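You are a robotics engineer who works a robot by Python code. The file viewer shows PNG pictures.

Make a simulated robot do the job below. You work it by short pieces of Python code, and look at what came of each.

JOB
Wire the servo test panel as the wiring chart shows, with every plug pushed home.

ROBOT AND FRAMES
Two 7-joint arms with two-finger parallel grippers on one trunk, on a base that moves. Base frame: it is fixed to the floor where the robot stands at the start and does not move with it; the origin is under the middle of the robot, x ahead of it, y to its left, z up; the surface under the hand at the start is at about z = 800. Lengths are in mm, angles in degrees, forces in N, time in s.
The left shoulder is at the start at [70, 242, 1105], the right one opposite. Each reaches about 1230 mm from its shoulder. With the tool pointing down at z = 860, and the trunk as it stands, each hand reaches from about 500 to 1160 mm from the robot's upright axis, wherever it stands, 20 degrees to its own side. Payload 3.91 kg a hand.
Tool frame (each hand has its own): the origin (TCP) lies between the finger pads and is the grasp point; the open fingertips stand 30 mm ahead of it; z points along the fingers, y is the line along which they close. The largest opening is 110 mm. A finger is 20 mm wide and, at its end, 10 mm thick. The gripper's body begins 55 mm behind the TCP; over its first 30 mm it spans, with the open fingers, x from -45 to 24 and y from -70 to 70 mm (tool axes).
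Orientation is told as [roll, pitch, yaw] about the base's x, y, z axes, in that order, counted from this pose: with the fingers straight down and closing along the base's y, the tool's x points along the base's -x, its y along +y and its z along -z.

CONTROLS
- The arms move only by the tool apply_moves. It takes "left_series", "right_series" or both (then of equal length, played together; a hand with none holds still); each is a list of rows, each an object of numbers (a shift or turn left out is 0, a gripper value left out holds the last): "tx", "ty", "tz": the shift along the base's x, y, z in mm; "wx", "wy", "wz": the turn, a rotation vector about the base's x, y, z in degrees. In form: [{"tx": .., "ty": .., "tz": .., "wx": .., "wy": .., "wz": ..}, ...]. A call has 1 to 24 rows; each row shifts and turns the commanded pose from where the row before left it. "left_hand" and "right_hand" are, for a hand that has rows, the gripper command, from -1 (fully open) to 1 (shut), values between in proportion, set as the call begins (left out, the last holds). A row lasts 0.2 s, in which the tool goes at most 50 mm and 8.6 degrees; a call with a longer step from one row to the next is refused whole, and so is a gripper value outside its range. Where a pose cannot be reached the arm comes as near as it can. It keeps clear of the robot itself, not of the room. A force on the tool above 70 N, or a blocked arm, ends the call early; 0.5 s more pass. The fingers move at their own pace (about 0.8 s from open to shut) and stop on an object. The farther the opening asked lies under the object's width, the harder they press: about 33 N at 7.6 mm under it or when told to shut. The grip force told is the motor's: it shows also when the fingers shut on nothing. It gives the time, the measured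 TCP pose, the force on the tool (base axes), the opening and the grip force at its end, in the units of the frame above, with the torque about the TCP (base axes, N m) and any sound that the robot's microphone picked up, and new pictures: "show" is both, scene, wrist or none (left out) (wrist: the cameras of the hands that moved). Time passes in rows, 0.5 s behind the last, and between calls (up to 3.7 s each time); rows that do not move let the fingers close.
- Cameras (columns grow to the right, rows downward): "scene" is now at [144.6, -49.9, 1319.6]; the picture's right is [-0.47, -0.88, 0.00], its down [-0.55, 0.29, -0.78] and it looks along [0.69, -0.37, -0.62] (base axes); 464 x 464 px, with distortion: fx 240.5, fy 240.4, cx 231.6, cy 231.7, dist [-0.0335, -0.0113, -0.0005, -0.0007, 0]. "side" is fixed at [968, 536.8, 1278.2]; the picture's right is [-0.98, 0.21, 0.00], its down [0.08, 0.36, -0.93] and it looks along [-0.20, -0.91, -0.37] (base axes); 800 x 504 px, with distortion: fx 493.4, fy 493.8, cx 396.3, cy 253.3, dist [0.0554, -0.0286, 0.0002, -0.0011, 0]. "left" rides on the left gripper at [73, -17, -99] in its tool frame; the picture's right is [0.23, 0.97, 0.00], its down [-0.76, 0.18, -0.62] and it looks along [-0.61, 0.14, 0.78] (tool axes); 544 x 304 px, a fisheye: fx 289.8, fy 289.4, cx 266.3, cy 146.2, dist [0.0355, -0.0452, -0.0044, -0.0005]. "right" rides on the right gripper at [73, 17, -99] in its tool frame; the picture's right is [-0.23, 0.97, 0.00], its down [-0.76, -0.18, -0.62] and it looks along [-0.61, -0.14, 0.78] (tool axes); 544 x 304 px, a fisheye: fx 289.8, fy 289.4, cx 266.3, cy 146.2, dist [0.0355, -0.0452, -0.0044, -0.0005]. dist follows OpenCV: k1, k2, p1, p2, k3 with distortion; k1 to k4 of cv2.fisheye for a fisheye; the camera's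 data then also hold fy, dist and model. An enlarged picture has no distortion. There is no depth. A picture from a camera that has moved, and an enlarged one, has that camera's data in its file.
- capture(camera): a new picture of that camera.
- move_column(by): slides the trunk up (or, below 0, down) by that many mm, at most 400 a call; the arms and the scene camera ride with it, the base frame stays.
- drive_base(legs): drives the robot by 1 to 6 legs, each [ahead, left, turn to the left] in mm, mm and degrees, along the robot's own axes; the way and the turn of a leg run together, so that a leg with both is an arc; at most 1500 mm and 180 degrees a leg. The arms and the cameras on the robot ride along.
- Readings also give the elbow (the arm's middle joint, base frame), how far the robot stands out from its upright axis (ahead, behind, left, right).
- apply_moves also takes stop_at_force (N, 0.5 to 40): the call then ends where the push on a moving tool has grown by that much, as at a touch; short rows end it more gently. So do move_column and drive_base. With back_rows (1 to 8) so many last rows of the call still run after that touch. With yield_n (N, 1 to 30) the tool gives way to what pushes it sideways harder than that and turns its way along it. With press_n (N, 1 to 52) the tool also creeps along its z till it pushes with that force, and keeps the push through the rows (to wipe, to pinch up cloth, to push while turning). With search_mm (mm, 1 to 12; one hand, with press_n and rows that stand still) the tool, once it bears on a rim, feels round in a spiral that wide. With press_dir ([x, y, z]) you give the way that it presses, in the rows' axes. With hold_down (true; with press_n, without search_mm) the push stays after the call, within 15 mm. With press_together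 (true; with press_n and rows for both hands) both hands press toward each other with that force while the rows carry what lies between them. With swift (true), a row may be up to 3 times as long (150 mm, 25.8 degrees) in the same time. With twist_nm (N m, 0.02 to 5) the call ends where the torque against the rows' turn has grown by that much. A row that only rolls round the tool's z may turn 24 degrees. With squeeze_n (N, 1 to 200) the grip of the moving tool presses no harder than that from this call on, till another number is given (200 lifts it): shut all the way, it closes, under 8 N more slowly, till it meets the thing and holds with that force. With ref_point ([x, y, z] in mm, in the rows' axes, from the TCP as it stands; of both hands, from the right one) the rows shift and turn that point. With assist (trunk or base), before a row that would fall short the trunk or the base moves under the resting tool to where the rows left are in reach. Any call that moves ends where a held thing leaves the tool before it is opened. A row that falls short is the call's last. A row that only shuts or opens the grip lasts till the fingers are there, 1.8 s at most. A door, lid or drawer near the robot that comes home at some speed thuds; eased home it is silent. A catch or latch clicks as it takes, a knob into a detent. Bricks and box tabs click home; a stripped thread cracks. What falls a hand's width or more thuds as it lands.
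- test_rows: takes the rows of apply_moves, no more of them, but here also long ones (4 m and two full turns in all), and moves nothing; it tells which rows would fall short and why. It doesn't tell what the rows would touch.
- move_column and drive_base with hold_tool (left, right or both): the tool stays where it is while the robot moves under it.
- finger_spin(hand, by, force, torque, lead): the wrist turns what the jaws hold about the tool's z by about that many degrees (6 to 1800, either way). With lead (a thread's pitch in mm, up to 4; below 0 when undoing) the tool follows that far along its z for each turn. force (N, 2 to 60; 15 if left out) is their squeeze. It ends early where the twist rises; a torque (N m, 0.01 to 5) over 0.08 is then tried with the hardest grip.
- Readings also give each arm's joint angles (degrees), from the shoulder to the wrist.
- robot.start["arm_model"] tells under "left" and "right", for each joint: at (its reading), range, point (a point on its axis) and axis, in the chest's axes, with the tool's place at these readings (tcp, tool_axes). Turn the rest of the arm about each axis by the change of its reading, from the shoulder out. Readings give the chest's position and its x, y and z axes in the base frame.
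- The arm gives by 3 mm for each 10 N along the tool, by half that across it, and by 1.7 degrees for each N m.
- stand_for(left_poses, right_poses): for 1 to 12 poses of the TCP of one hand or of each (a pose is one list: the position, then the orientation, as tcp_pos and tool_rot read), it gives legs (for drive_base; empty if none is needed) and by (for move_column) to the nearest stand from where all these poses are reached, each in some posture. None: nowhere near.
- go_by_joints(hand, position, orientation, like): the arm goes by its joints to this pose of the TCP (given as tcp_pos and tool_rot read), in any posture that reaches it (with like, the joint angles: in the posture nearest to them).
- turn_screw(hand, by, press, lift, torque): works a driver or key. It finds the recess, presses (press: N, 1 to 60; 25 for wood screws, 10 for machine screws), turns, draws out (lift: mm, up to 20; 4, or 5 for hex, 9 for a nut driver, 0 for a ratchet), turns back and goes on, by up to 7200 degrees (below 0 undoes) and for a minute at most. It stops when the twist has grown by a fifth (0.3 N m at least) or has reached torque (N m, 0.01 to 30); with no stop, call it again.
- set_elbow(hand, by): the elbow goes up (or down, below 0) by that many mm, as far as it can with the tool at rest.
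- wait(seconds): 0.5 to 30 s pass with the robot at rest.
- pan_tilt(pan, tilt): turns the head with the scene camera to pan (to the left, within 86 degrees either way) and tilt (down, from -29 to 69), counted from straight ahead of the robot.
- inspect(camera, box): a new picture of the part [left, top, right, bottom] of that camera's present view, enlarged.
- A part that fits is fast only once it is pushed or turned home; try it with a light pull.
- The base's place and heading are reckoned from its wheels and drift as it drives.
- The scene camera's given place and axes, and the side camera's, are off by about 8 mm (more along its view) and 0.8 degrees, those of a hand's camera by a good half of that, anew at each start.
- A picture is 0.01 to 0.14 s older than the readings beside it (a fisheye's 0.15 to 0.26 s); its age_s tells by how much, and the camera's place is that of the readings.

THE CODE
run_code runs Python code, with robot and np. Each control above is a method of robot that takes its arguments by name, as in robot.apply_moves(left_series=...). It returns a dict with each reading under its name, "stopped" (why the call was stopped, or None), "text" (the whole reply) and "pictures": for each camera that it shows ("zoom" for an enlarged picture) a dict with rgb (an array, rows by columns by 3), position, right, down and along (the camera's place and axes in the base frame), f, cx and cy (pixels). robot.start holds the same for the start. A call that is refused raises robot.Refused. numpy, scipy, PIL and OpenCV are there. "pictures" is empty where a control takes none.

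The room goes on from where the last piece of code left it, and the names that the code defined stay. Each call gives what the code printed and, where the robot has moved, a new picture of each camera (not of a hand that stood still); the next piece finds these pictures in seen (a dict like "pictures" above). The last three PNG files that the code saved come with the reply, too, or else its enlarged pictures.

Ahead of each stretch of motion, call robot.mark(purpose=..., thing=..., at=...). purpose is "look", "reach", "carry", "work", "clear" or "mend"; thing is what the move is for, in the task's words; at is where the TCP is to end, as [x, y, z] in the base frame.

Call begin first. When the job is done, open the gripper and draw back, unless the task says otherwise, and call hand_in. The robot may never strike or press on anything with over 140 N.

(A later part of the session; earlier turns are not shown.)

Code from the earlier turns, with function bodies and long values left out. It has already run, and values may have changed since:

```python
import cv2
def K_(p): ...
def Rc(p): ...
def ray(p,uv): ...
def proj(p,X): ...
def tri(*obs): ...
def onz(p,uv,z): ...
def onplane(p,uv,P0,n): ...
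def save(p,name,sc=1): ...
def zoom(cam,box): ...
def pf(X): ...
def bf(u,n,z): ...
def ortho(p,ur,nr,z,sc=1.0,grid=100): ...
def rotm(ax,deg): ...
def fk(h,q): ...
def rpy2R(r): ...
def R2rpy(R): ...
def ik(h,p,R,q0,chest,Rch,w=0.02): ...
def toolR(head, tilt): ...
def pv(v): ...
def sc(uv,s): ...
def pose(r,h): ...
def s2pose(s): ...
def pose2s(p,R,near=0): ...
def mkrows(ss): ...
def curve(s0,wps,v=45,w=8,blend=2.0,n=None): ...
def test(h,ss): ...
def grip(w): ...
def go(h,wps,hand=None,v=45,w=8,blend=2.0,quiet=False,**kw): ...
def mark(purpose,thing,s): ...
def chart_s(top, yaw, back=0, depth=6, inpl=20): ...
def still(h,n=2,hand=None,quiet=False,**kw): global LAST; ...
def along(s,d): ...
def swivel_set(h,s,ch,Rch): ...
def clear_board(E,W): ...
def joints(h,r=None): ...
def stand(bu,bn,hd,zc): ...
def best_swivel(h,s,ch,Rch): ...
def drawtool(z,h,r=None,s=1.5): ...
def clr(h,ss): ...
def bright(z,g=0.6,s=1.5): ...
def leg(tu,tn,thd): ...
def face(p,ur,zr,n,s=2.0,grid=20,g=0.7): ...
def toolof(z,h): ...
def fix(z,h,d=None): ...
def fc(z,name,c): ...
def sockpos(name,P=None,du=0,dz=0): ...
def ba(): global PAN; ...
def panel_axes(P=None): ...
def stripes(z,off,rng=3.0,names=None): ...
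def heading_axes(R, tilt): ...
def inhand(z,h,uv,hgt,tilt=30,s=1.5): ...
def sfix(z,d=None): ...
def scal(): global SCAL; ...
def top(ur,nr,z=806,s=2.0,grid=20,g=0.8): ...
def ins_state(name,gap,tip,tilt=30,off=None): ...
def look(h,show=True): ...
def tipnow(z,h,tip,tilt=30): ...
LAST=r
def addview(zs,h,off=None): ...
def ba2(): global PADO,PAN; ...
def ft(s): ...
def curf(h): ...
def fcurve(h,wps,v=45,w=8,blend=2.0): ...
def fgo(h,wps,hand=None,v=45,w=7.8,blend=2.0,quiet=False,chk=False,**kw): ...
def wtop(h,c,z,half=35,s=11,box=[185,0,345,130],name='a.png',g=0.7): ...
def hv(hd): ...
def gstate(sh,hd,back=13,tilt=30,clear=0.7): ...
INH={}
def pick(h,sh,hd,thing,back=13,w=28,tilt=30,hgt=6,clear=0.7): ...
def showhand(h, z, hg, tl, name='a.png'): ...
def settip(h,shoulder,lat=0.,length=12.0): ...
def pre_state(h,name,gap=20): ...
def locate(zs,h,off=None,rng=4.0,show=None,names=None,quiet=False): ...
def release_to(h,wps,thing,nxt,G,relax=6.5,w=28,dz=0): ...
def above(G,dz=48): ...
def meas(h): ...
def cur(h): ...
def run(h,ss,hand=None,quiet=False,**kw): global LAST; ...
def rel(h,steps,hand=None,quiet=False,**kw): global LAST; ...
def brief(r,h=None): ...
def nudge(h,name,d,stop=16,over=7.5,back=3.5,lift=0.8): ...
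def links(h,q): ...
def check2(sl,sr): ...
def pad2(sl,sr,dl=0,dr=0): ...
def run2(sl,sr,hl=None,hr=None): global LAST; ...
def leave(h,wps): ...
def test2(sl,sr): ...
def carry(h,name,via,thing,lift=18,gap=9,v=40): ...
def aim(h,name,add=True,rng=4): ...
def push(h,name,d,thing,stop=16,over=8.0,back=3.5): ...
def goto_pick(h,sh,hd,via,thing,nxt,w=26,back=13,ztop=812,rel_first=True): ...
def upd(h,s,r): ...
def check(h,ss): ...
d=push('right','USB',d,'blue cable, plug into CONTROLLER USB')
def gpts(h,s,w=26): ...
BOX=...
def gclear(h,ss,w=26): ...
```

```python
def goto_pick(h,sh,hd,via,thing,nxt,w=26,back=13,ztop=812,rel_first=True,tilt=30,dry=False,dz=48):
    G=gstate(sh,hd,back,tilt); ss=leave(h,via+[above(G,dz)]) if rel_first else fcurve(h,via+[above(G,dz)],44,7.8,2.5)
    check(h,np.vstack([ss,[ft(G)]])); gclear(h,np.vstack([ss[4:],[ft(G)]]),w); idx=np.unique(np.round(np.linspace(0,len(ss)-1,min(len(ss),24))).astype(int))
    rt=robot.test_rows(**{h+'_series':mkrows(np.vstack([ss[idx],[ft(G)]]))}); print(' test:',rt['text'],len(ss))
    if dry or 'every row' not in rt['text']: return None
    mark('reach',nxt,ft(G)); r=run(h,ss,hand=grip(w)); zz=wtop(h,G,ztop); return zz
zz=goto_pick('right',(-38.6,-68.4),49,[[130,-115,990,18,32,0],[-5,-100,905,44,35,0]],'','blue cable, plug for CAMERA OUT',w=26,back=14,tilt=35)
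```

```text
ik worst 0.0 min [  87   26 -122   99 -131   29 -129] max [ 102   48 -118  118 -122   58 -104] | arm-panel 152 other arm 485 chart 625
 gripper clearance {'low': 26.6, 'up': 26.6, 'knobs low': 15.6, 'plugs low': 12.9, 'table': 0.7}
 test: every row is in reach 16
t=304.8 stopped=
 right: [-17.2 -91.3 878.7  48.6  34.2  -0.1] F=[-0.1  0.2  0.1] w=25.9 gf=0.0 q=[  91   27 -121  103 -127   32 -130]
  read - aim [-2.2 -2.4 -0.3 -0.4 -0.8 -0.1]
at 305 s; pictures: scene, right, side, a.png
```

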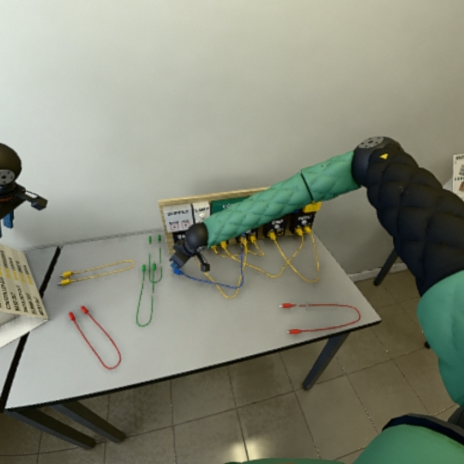

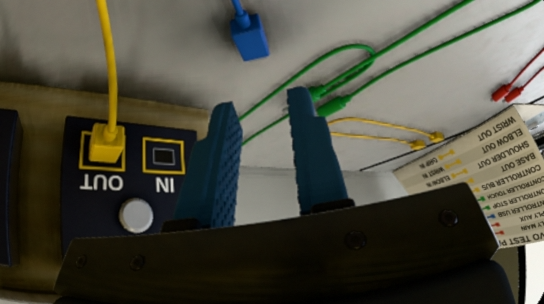

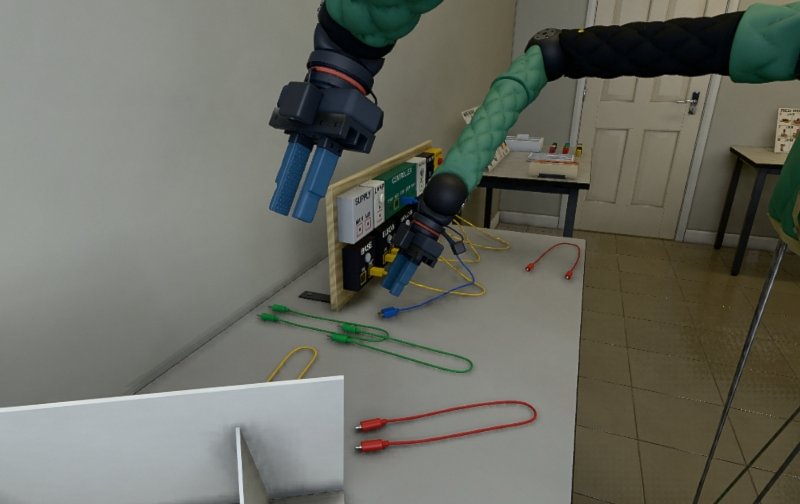

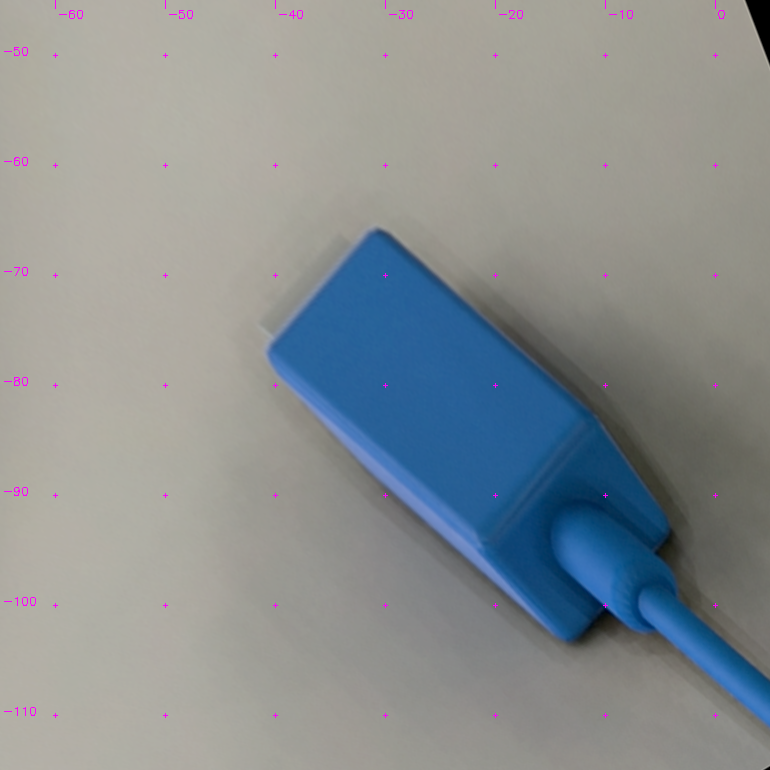

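```python
r=pick('right',(-36.2,-70.8),48.5,'blue cable, plug for CAMERA OUT',w=26,back=14,tilt=35,clear=0.5)
```

```text
t=306.6 stopped=
 right: [-11.2 -90.6 832.9  48.6  34.7   0.2] F=[ 0.1 -0.5  1.1] w=15.8 gf=32.7 q=[  87   27 -121  100 -131   31 -129]
axis height -26.2 tilt 34.5
at 307 s; pictures: scene, right, side, a.png
```

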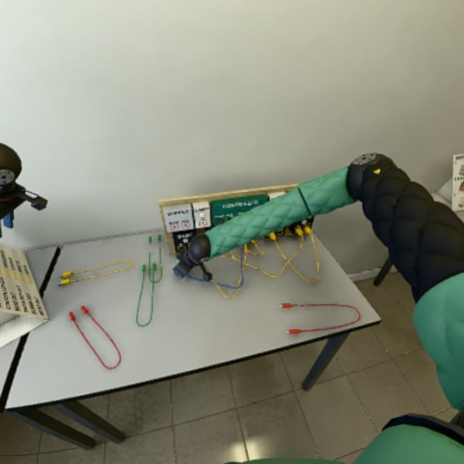

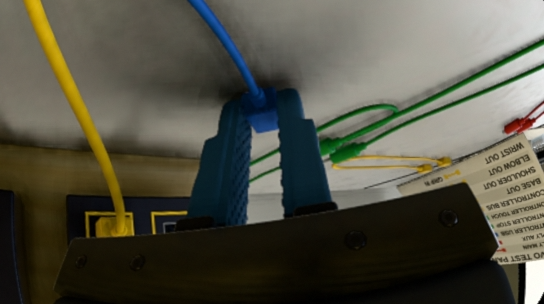

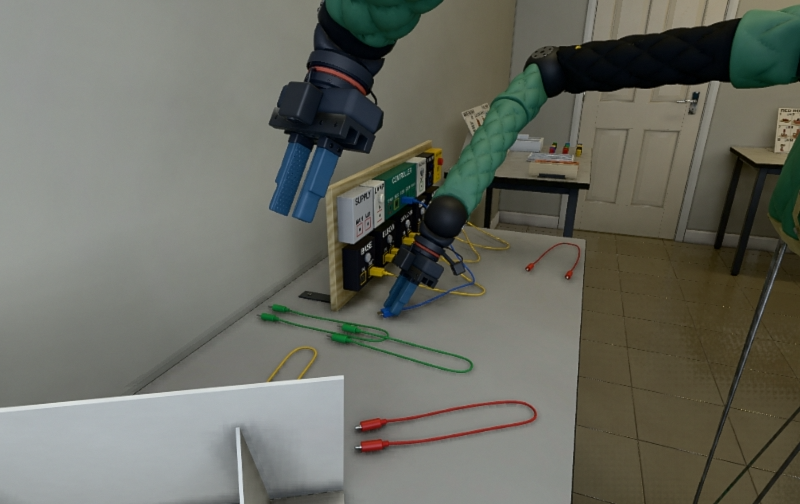

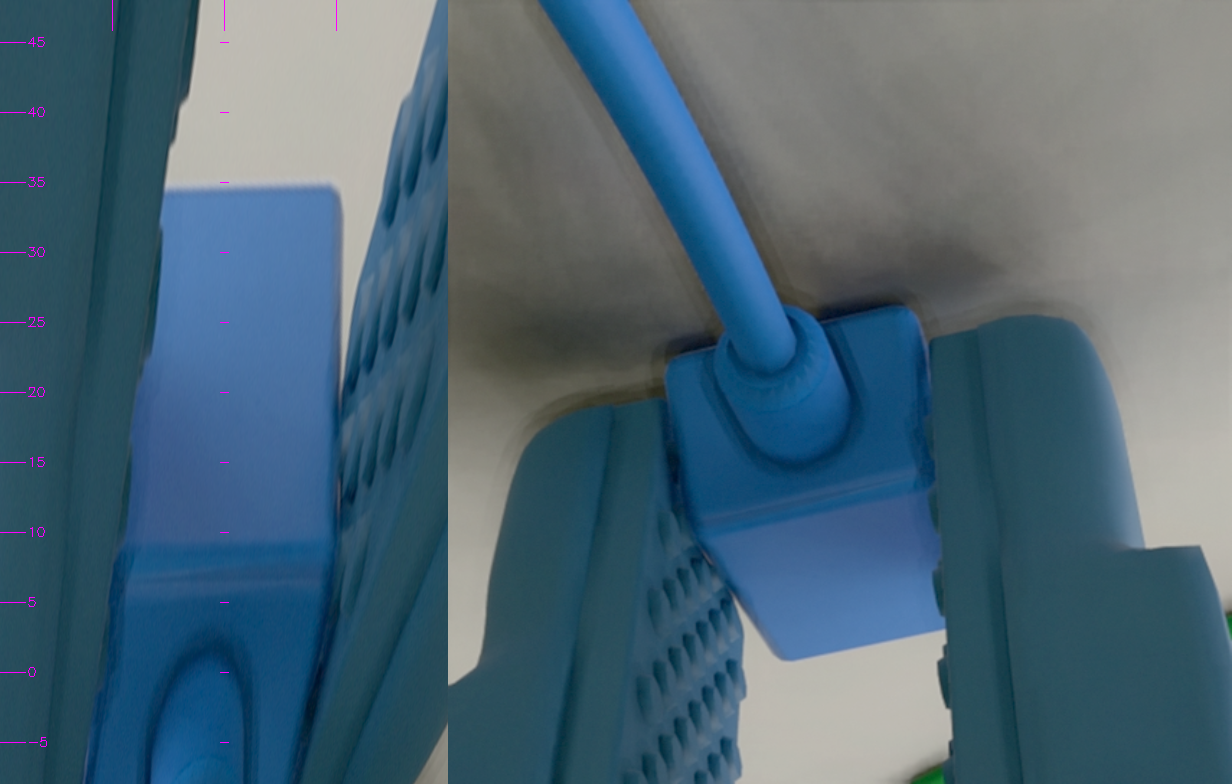

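```python
settip('right',34.0,0.,10.0); INH['right']['up']=-25.9
gclear('right',pre_state('right','CAMERA',-10),16)
d=carry('right','CAMERA',[[35,-135,905,38,34.5,0],[200,-175,1005,14,34.5,0],[390,-145,1002,2,34.5,0]],'blue cable, plug into CAMERA OUT')
```

```text
gripper clearance {'board': 39.3, 'low': 39.0, 'up': 8.3, 'lens': 9.6}
 ik worst 0.0 min [  86   27 -121   99 -137   30 -129] max [  99   70 -115  126 -122   57 -106] | arm-panel 154 other arm 485 chart 640
t=312.1 stopped=
 right: [465.3 -55.7 996.6   0.5  34.6  -0.2] F=[-0.  -0.1 -0.2] w=15.7 gf=32.6 q=[ 101   67 -120  108 -123   46 -123]
  read - aim [-0.3  2.9  1.1  0.3  0.1 -0.2]
locate off [-0.63, 0.11, -0.64] turn [0.21, 0.21, 0.01] n 201 good 201 rms 0.06 ['CAMERA', 'GRIPIN', 'SHOULDERIN', 'SHOULDEROUT', 'STOP', 'STOPSW', 'TOUCH', 'TOUCHPAD', 'USB', 'WRISTIN', 'WRISTOUT']
socket - tip [-0.9  5.8 -0.7] tool [466.  -55.4 995.4   0.7  34.7  -0.3] tilt at grip 34.5
at 312 s; pictures: scene, right, side, a.png
```

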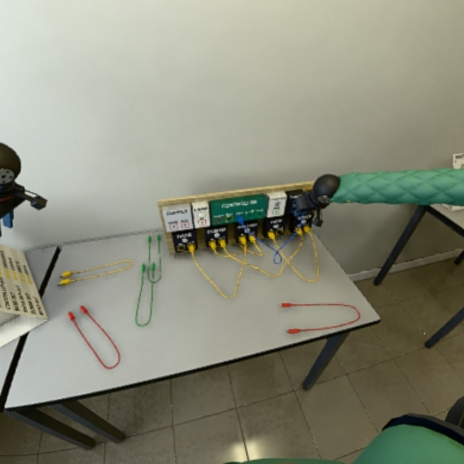

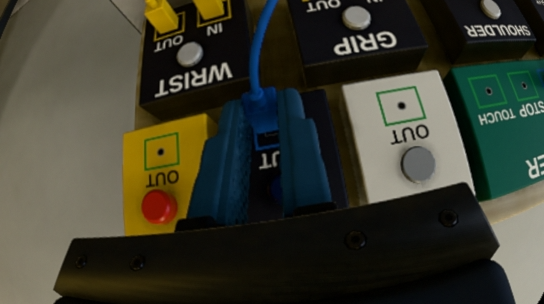

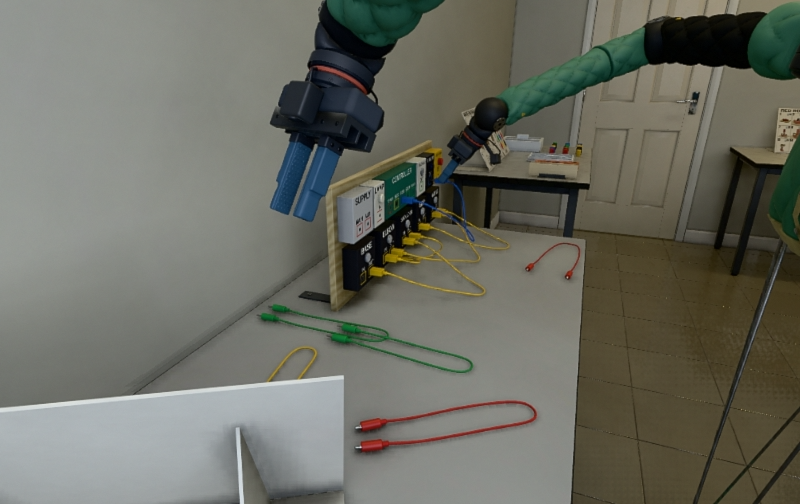

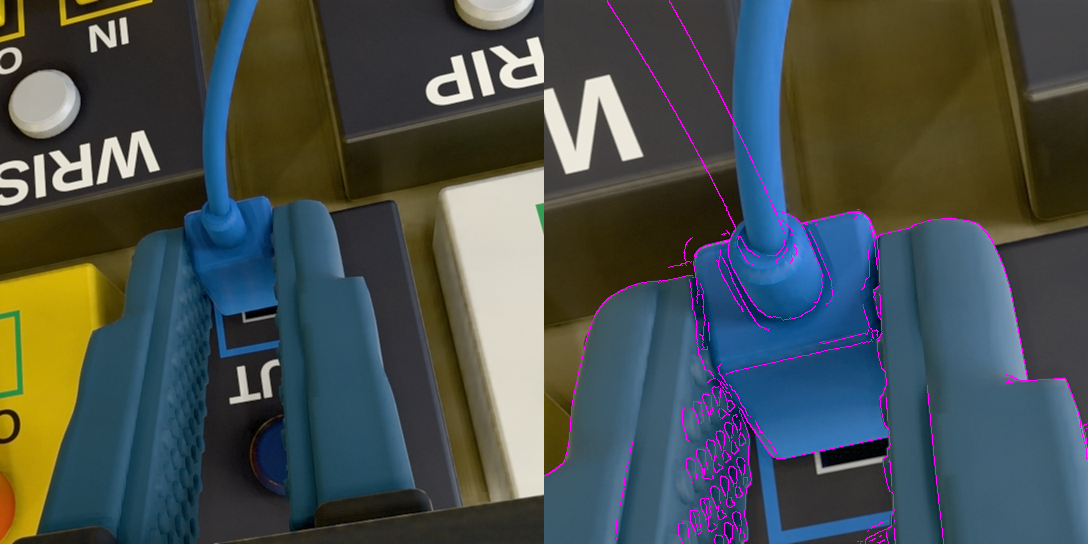

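```python
d=push('right','CAMERA',d,'blue cable, plug into CAMERA OUT')
```

```text
t=315.4 stopped=
 right: [463.9 -41.5 996.9   0.1  34.7   0.2] F=[2.  5.7 0.2] w=15.7 gf=33.1 q=[ 100   66 -119  106 -122   46 -123]
 a touch in row 12; it went on from row 13: 
 heard: snap
locate off [-0.08, -1.33, -1.06] turn [0.09, 0.08, -0.02] n 158 good 158 rms 0.07 ['CAMERA', 'GRIPIN', 'STOP', 'STOPSW', 'TOUCH', 'TOUCHPAD', 'USB', 'WRISTIN', 'WRISTOUT']
socket - tip [ 0.5 -9.7 -0.4] tool [464.9 -41.3 994.7   0.2  34.6   0. ] tilt at grip 34.5
at 315 s; pictures: scene, right, side, a.png
```

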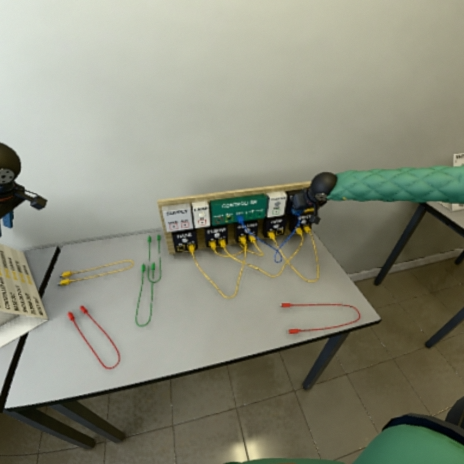

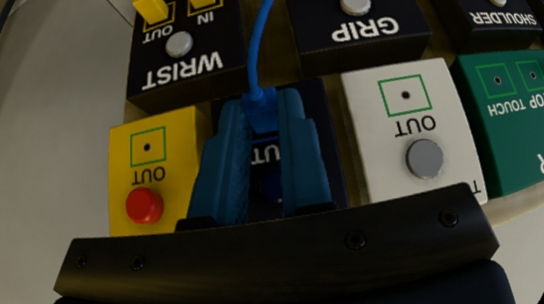

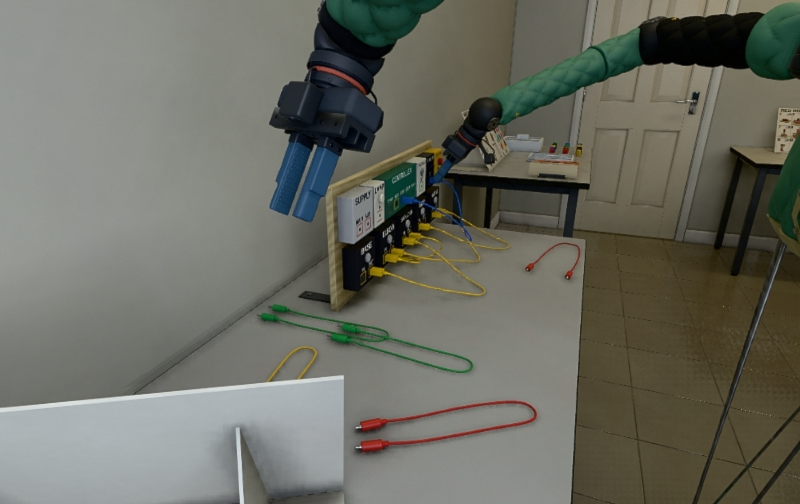

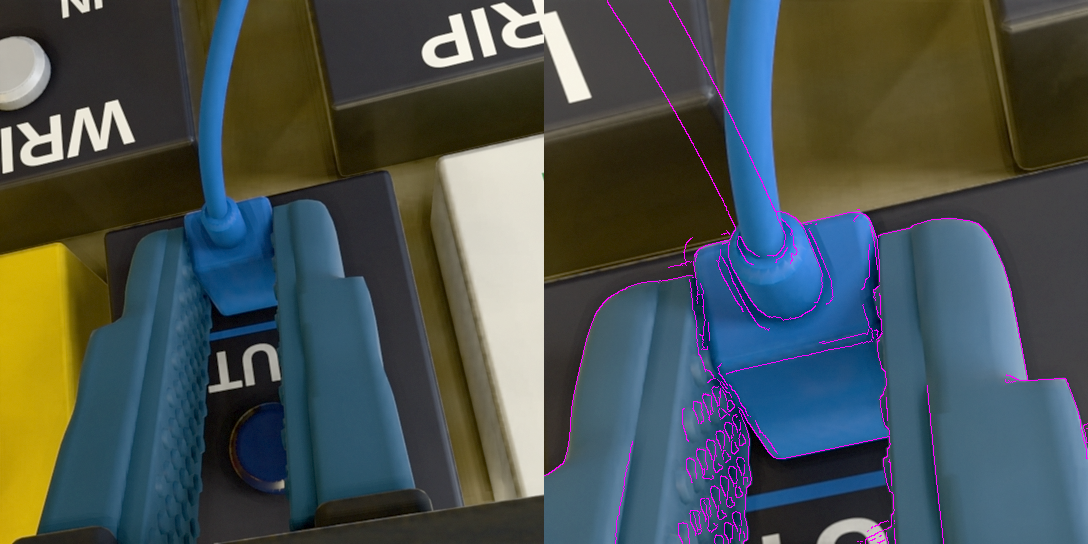

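```python
save(top((-185,-65),(-125,15),806,7,10),'a.png')
z=zoom('side',[320,312,380,352]); save(z,'b.png',1)
z=zoom('side',[250,295,300,330]); save(z,'c.png',1)
```

```text
at 315 s; pictures: a.png, b.png, c.png
```

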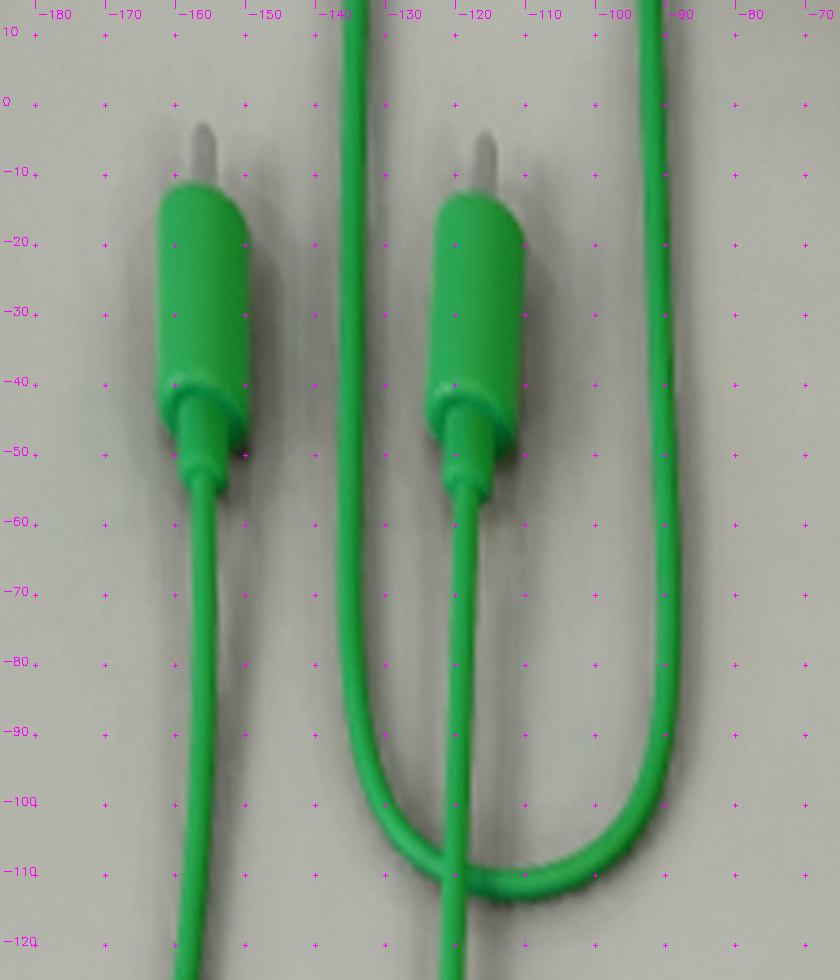

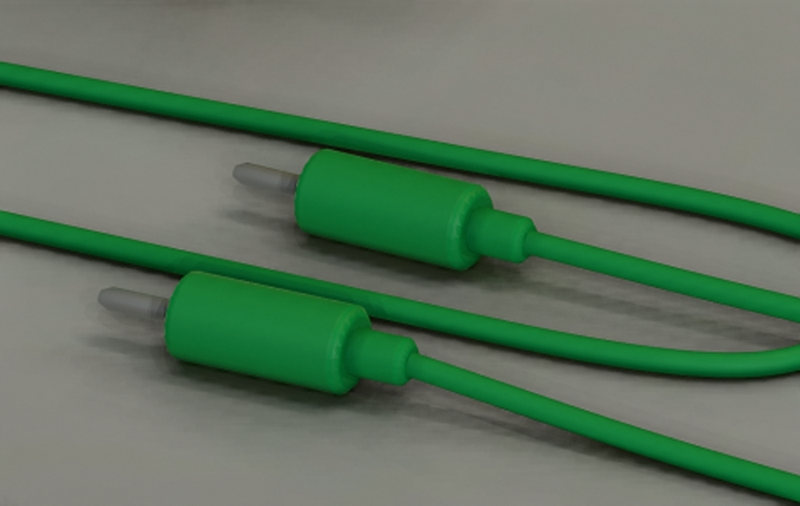

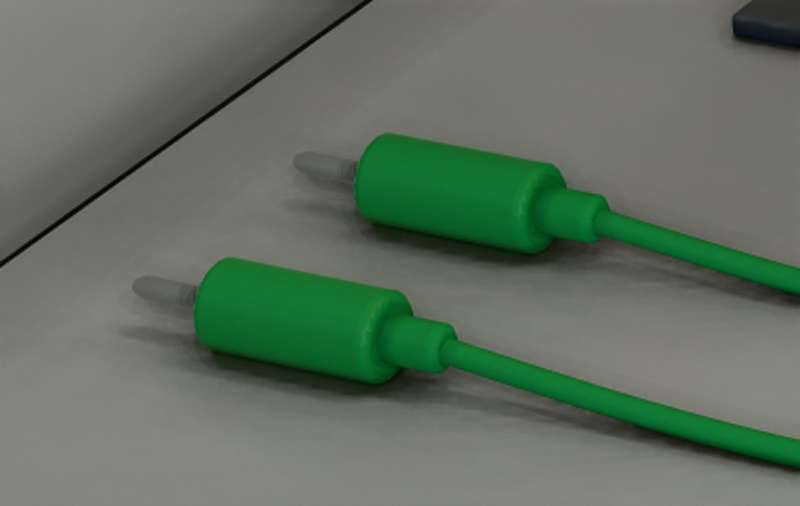

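```python
print(cur('left'),meas('left'),cur('right'),LAST['chest position'])
print([ (j['range']) for j in robot.start['arm_model']['right']['joints']] if 'joints' in robot.start['arm_model']['right'] else robot.start['arm_model']['right'].keys())
goto_pick('right',(-116.3,-18),-3,[[330,-150,1030,0,33,0],[20,-130,965,-3,30,0],[-105,-60,885,-3,30,0]],'','',w=19,back=14,dry=True)
```

```text
[-425.6 -136.1 1156.4   70.    30.1    0. ] [-424.3 -138.2 1157.5   70.    30.1    0.1] [463.4 -43.8 996.8   0.1  34.7   0.2] [113.4, 57.5, 1304.8]
dict_keys(['at', 'range', 'point', 'axis', 'slides', 'tcp', 'tool_axes'])
 ik worst 0.0 min [  81   10 -119   85 -130   45 -124] max [ 104   69 -111  126 -121   73  -80] | arm-panel 145 other arm 322 chart 480
 gripper clearance {'low': 36.5, 'up': 34.0, 'lens': 29.1, 'table': 0.7}
 test: every row is in reach 23
at 315 s; pictures: scene, side
```

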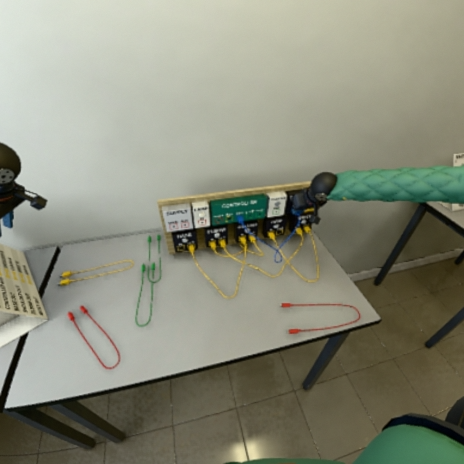

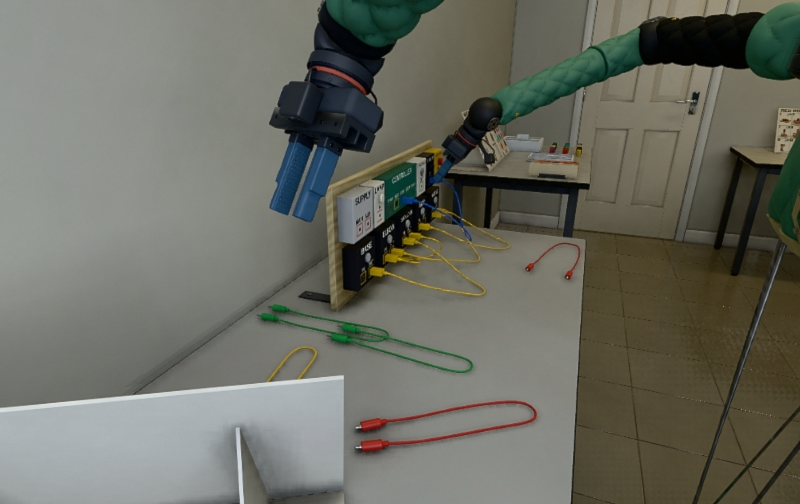

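```python
zz=goto_pick('right',(-116.3,-18),-3,[[330,-140,1020,0,33,0],[20,-120,965,-3,30,0],[-100,-55,890,-3,30,0]],'','green cable, plug for STOP SWITCH OUT',w=25,back=14,ztop=806.2)
```

```text
ik worst 0.0 min [  81   10 -119   85 -130   45 -124] max [ 103   69 -111  125 -121   72  -81] | arm-panel 145 other arm 323 chart 480
 gripper clearance {'low': 36.5, 'up': 34.0, 'lens': 28.3, 'table': 0.7}
 test: every row is in reach 23
t=322.0 stopped=
 right: [-118.3  -47.5  877.2   -2.8   29.6   -0.4] F=[ 0.4  1.1 -0.5] w=24.8 gf=0.0 q=[  85   11 -111   90 -128   68  -84]
  read - aim [-0.5 -0.5 -2.5  0.2 -0.4 -0.4]
at 322 s; pictures: scene, right, side, a.png
```

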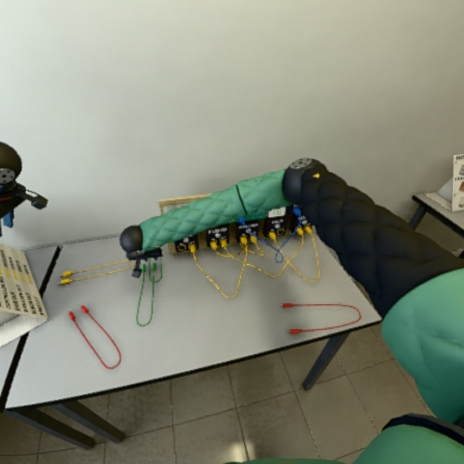

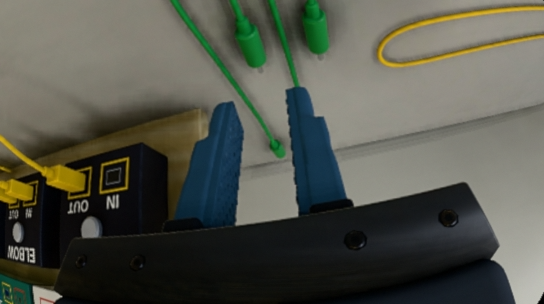

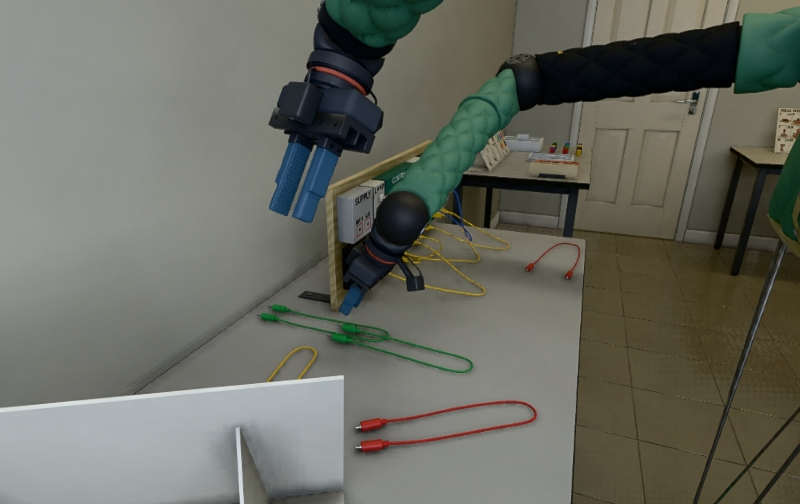

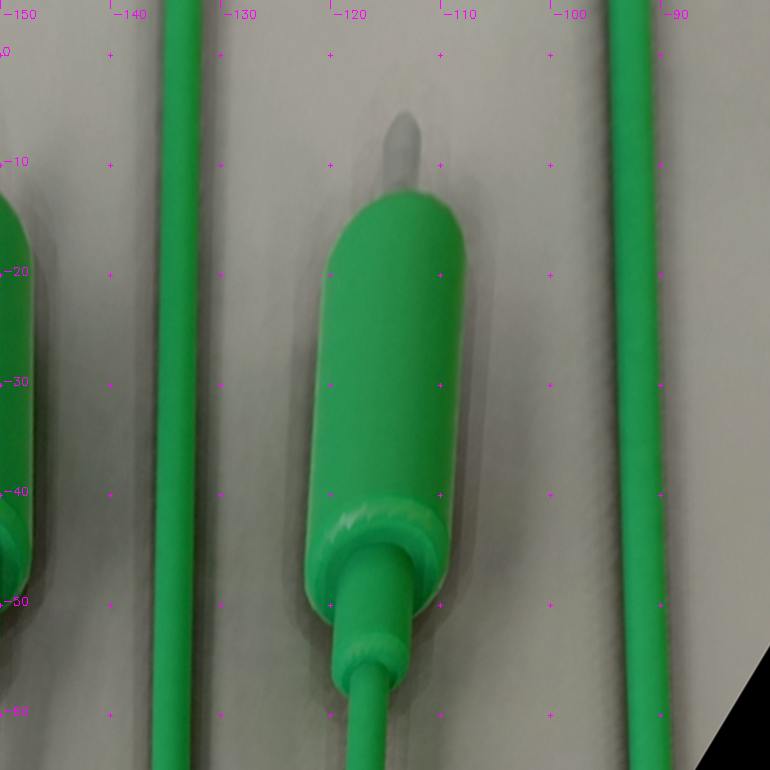

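```python
r=pick('right',(-113.4,-18.8),-3.6,'green cable, plug for STOP SWITCH OUT',w=19.5,back=14,hgt=6.4,clear=0.3)
```

```text
t=323.9 stopped=
 right: [-113.9  -48.4  831.3   -3.3   29.9   -0.4] F=[-0.3 -0.2  4.3] w=11.6 gf=33.0 q=[  82   11 -113   87 -131   66  -83]
axis height -24.7 tilt 29.9
at 324 s; pictures: scene, right, side, a.png
```

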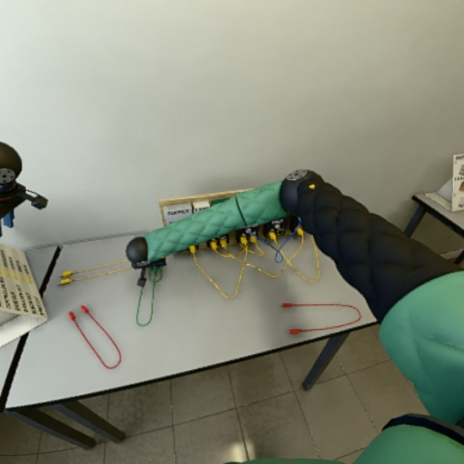

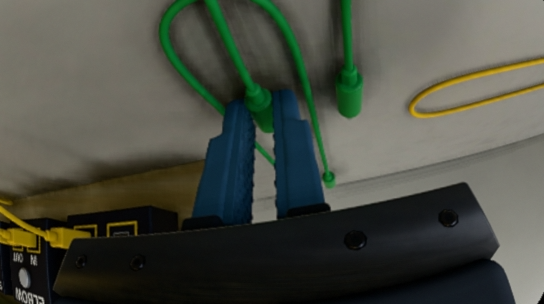

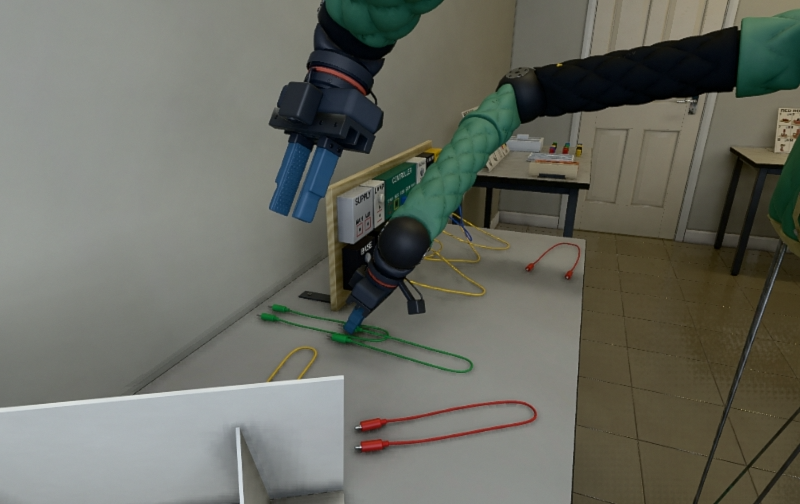

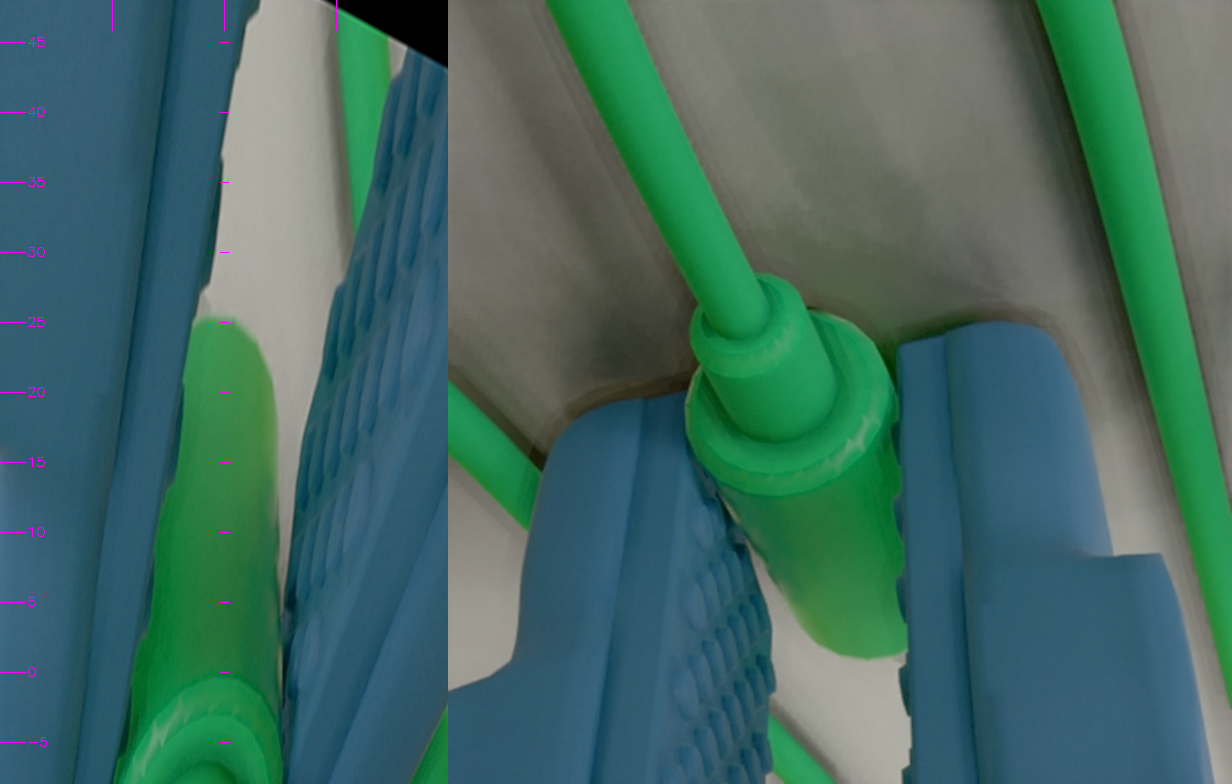

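```python
def plugcirc(sh,f,l,up,prof):
    a=np.linspace(0,2*np.pi,49); return [sh+f*x+r*(np.cos(a)[:,None]*l+np.sin(a)[:,None]*up) for x,r in prof]
GPROF=[(13,0.4),(10.5,1.75),(0,1.75),(0,5.5),(-1,6.4),(-26,6.4),(-27,5.5),(-27,3.6),(-35,3.6),(-36,2.8)]
def overlay(z,h,sh,f,l,up,prof=GPROF,sc=2,g=0.6):
    im=cv2.resize(bright(z,g,1),None,fx=sc,fy=sc,interpolation=cv2.INTER_CUBIC)
    for C in plugcirc(sh,f,l,up,prof):
        uv=(proj(fix(z,h),C)+0.5)*sc-0.5; cv2.polylines(im,[np.round(uv*8).astype(np.int32)],False,(255,0,255),1,cv2.LINE_AA,3)
    return im
def inhand(z,h,x,tl):
    p,R=toolof(z,h); f,l,up=heading_axes(R,tl+x[3]); f0,l0,up0=heading_axes(R,tl); a=np.radians(x[4]); f,l=f*np.cos(a)+l*np.sin(a),l*np.cos(a)-f*np.sin(a)
    return p+f0*x[0]+l0*x[1]+up0*x[2],f,l,up
z=zoom('right',[230,75,300,145])
save(overlay(z,'right',*inhand(z,'right',[26.3,0,-24.7,0,0],29.9),sc=2),'a.png'); print(z['rgb'].shape)
```

```text
(544, 544, 3)
at 324 s; pictures: a.png
```

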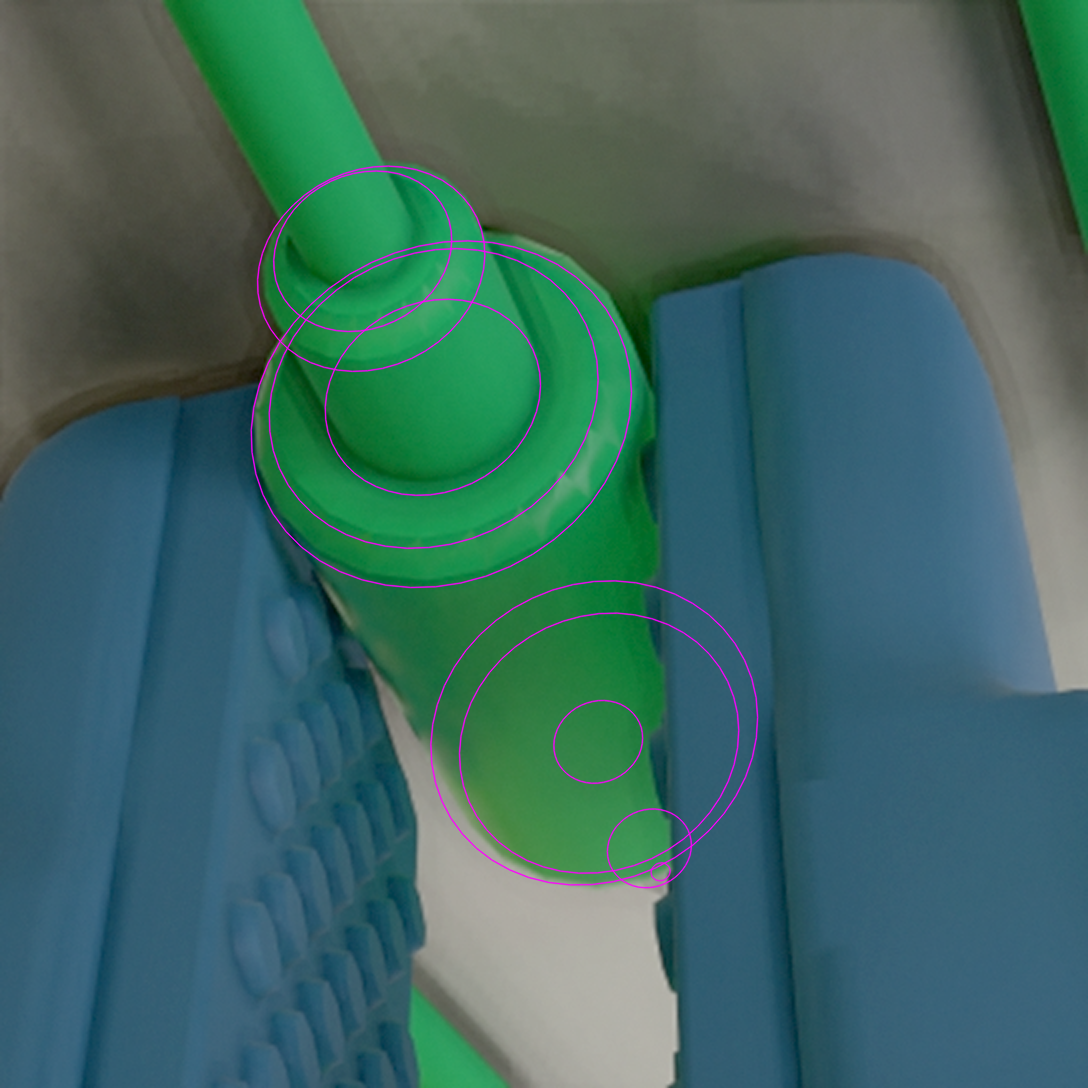

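```python
z=zoom('side',[330,305,378,345]); save(bright(z,0.7,1),'a.png'); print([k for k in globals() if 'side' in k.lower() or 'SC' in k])
```

```text
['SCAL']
at 324 s; pictures: a.png
```

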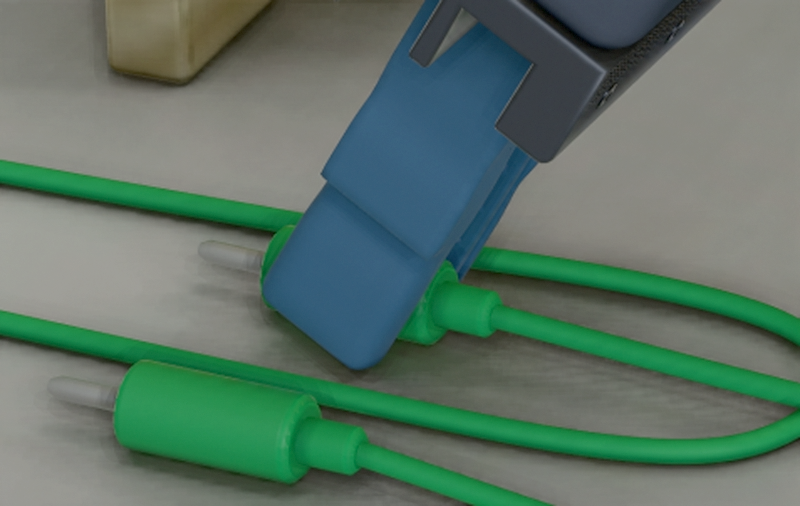

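```python
def sideov(h,x,tl,box=None,shift=(0,0),prof=GPROF,half=16,w=None):
    zw=zoom(h,[230,75,300,145]); sh,f,l,up=inhand(zw,h,x,tl); p,R=toolof(zw,h); w=LAST[h+'_width'] if w is None else w
    c=robot.capture(camera='side')['pictures']['side']; q=proj(c,[sh-f*10])[0]; z=zoom('side',[q[0]-half*1.587,q[1]-half-4,q[0]+half*1.587,q[1]+half-4])
    im=cv2.resize(bright(z,0.7,1),None,fx=1.5,fy=1.5,interpolation=cv2.INTER_CUBIC); sg=1 if (R[:,1]@(np.array(z['position'])-p))>0 else -1
    C=plugcirc(sh,f,l,up,prof)+[np.array([p+R@np.array(v) for v in [(-10,sg*(w/2+y),0),(-10,sg*(w/2+y),30),(10,sg*(w/2+y),30),(10,sg*(w/2+y),0)]]) for y in (0,10)]
    for k in C:
        uv=(proj(z,k)+0.5)*1.5-0.5+np.array(shift); cv2.polylines(im,[np.round(uv*8).astype(np.int32)],False,(255,0,255),1,cv2.LINE_AA,3)
    return im
save(sideov('right',[26.5,0,-24.7,0,0],29.9),'a.png')
```

```text
Traceback (most recent call last):
  File "code120", line 9, in <module>
    save(sideov('right',[26.5,0,-24.7,0,0],29.9),'a.png')
         ~~~~~~^^^^^^^^^^^^^^^^^^^^^^^^^^^^^^^^^
  File "code120", line 3, in sideov
    c=robot.capture(camera='side')['pictures']['side']; q=proj(c,[sh-f*10])[0]; z=zoom('side',[q[0]-half*1.587,q[1]-half-4,q[0]+half*1.587,q[1]+half-4])
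                                                                                               ~^^^
IndexError: invalid index to scalar variable.
at 324 s; pictures: 474_zoom.png
```

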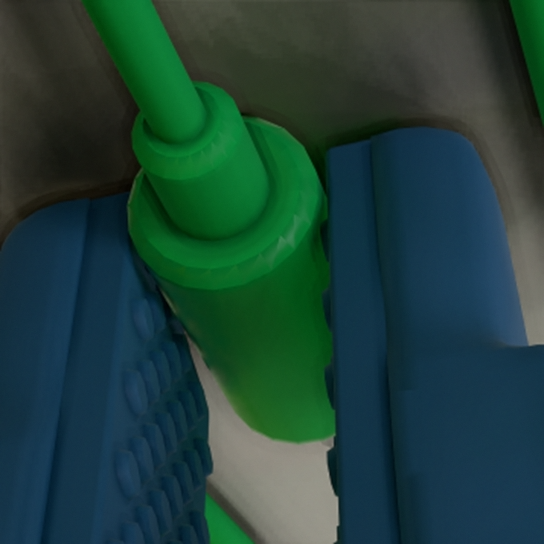

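```python
def sideov(h,x,tl,box=None,shift=(0,0),prof=GPROF,half=18,w=None):
    zw=zoom(h,[230,75,300,145]); sh,f,l,up=inhand(zw,h,x,tl); p,R=toolof(zw,h); w=LAST[h+'_width'] if w is None else w
    c=robot.capture(camera='side')['pictures']['side']; q=np.ravel(proj(c,[sh-f*10])); z=zoom('side',[q[0]-half*1.587,q[1]-half-4,q[0]+half*1.587,q[1]+half-4])
    im=cv2.resize(bright(z,0.7,1),None,fx=1.5,fy=1.5,interpolation=cv2.INTER_CUBIC); sg=1 if (R[:,1]@(np.array(z['position'])-p))>0 else -1
    C=plugcirc(sh,f,l,up,prof)+[np.array([p+R@np.array(v) for v in [(-10,sg*(w/2+y),0),(-10,sg*(w/2+y),30),(10,sg*(w/2+y),30),(10,sg*(w/2+y),0)]]) for y in (0,10)]
    for k in C:
        uv=(proj(z,k)+0.5)*1.5-0.5+np.array(shift); cv2.polylines(im,[np.round(uv*8).astype(np.int32)],False,(255,0,255),1,cv2.LINE_AA,3)
    return im
save(sideov('right',[26.5,0,-24.7,0,0],29.9),'a.png')
```

```text
at 324 s; pictures: a.png
```

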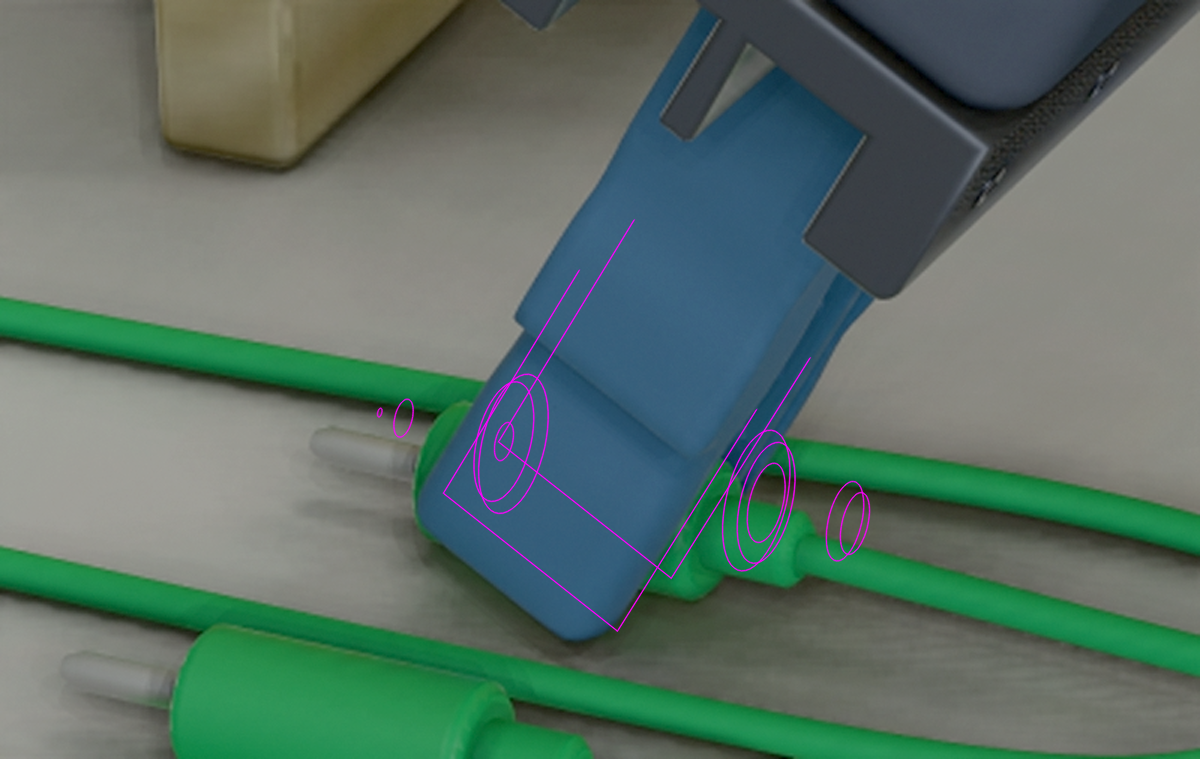

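```python
GPROF=[(14,0.4),(11.5,1.75),(0,1.75),(0,5.5),(-1,6.4),(-26,6.4),(-27,5.5),(-27,3.6),(-35,3.6),(-36,2.8)]
settip('right',26.5,0.,14.0); INH['right']['up']=-24.6
s=cur('right'); sr=curve(s,[np.r_[s+np.array([0,0,20,0,0,0]),12],[-70,-85,885,-3,30,0,25],[45,-150,905,0,30,0,28]],v=30)
G=gstate((-155,-18),8,14)
sl=fcurve('left',[[-290,-90,1000,40,30,0],[-172,-42,885,10,30,0],above(G)],44,7.8,2.5)
sl,sr=pad2(sl,sr); check2(sl,sr); gclear('right',sr[2:],12); gclear('left',sl,24); print(len(sl))
if test2(sl,sr):
    mark('reach','green cable, plug for CONTROLLER STOP',ft(G)); r=run2(sl,sr,hl=grip(24)); zz=wtop('left',G,806.4,box=[190,0,350,130])
```

```text
arms apart min 185 chart min 207 ik worst 0.0 [  97.   32. -129.  102. -129.   54.  -81.] [  88.   31. -115.  114. -135.   68.  -81.]
 gripper clearance {'low': 37.0, 'table': 10.7}
 gripper clearance {}
14
 test: every row is in reach
t=327.6 stopped=
 left: [-156.   -51.4  878.1    7.9   29.9   -0.1] F=[ 0.2  0.2 -0.1] w=23.8 gf=0.0 q=[  95   35 -126  104 -132   56  -82]
 right: [  45.6 -150.1  904.7    0.1   30.     0. ] F=[0.7 0.4 0.1] w=11.5 gf=33.1 q=[  88   30 -115  114 -136   69  -80]
  read - aim [-5.  -4.6 -1.6 -0.1 -0.1 -0.1] [ 0.6 -0.1 -0.3  0.1  0.   0. ]
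at 328 s; pictures: scene, right, left, side, a.png
```

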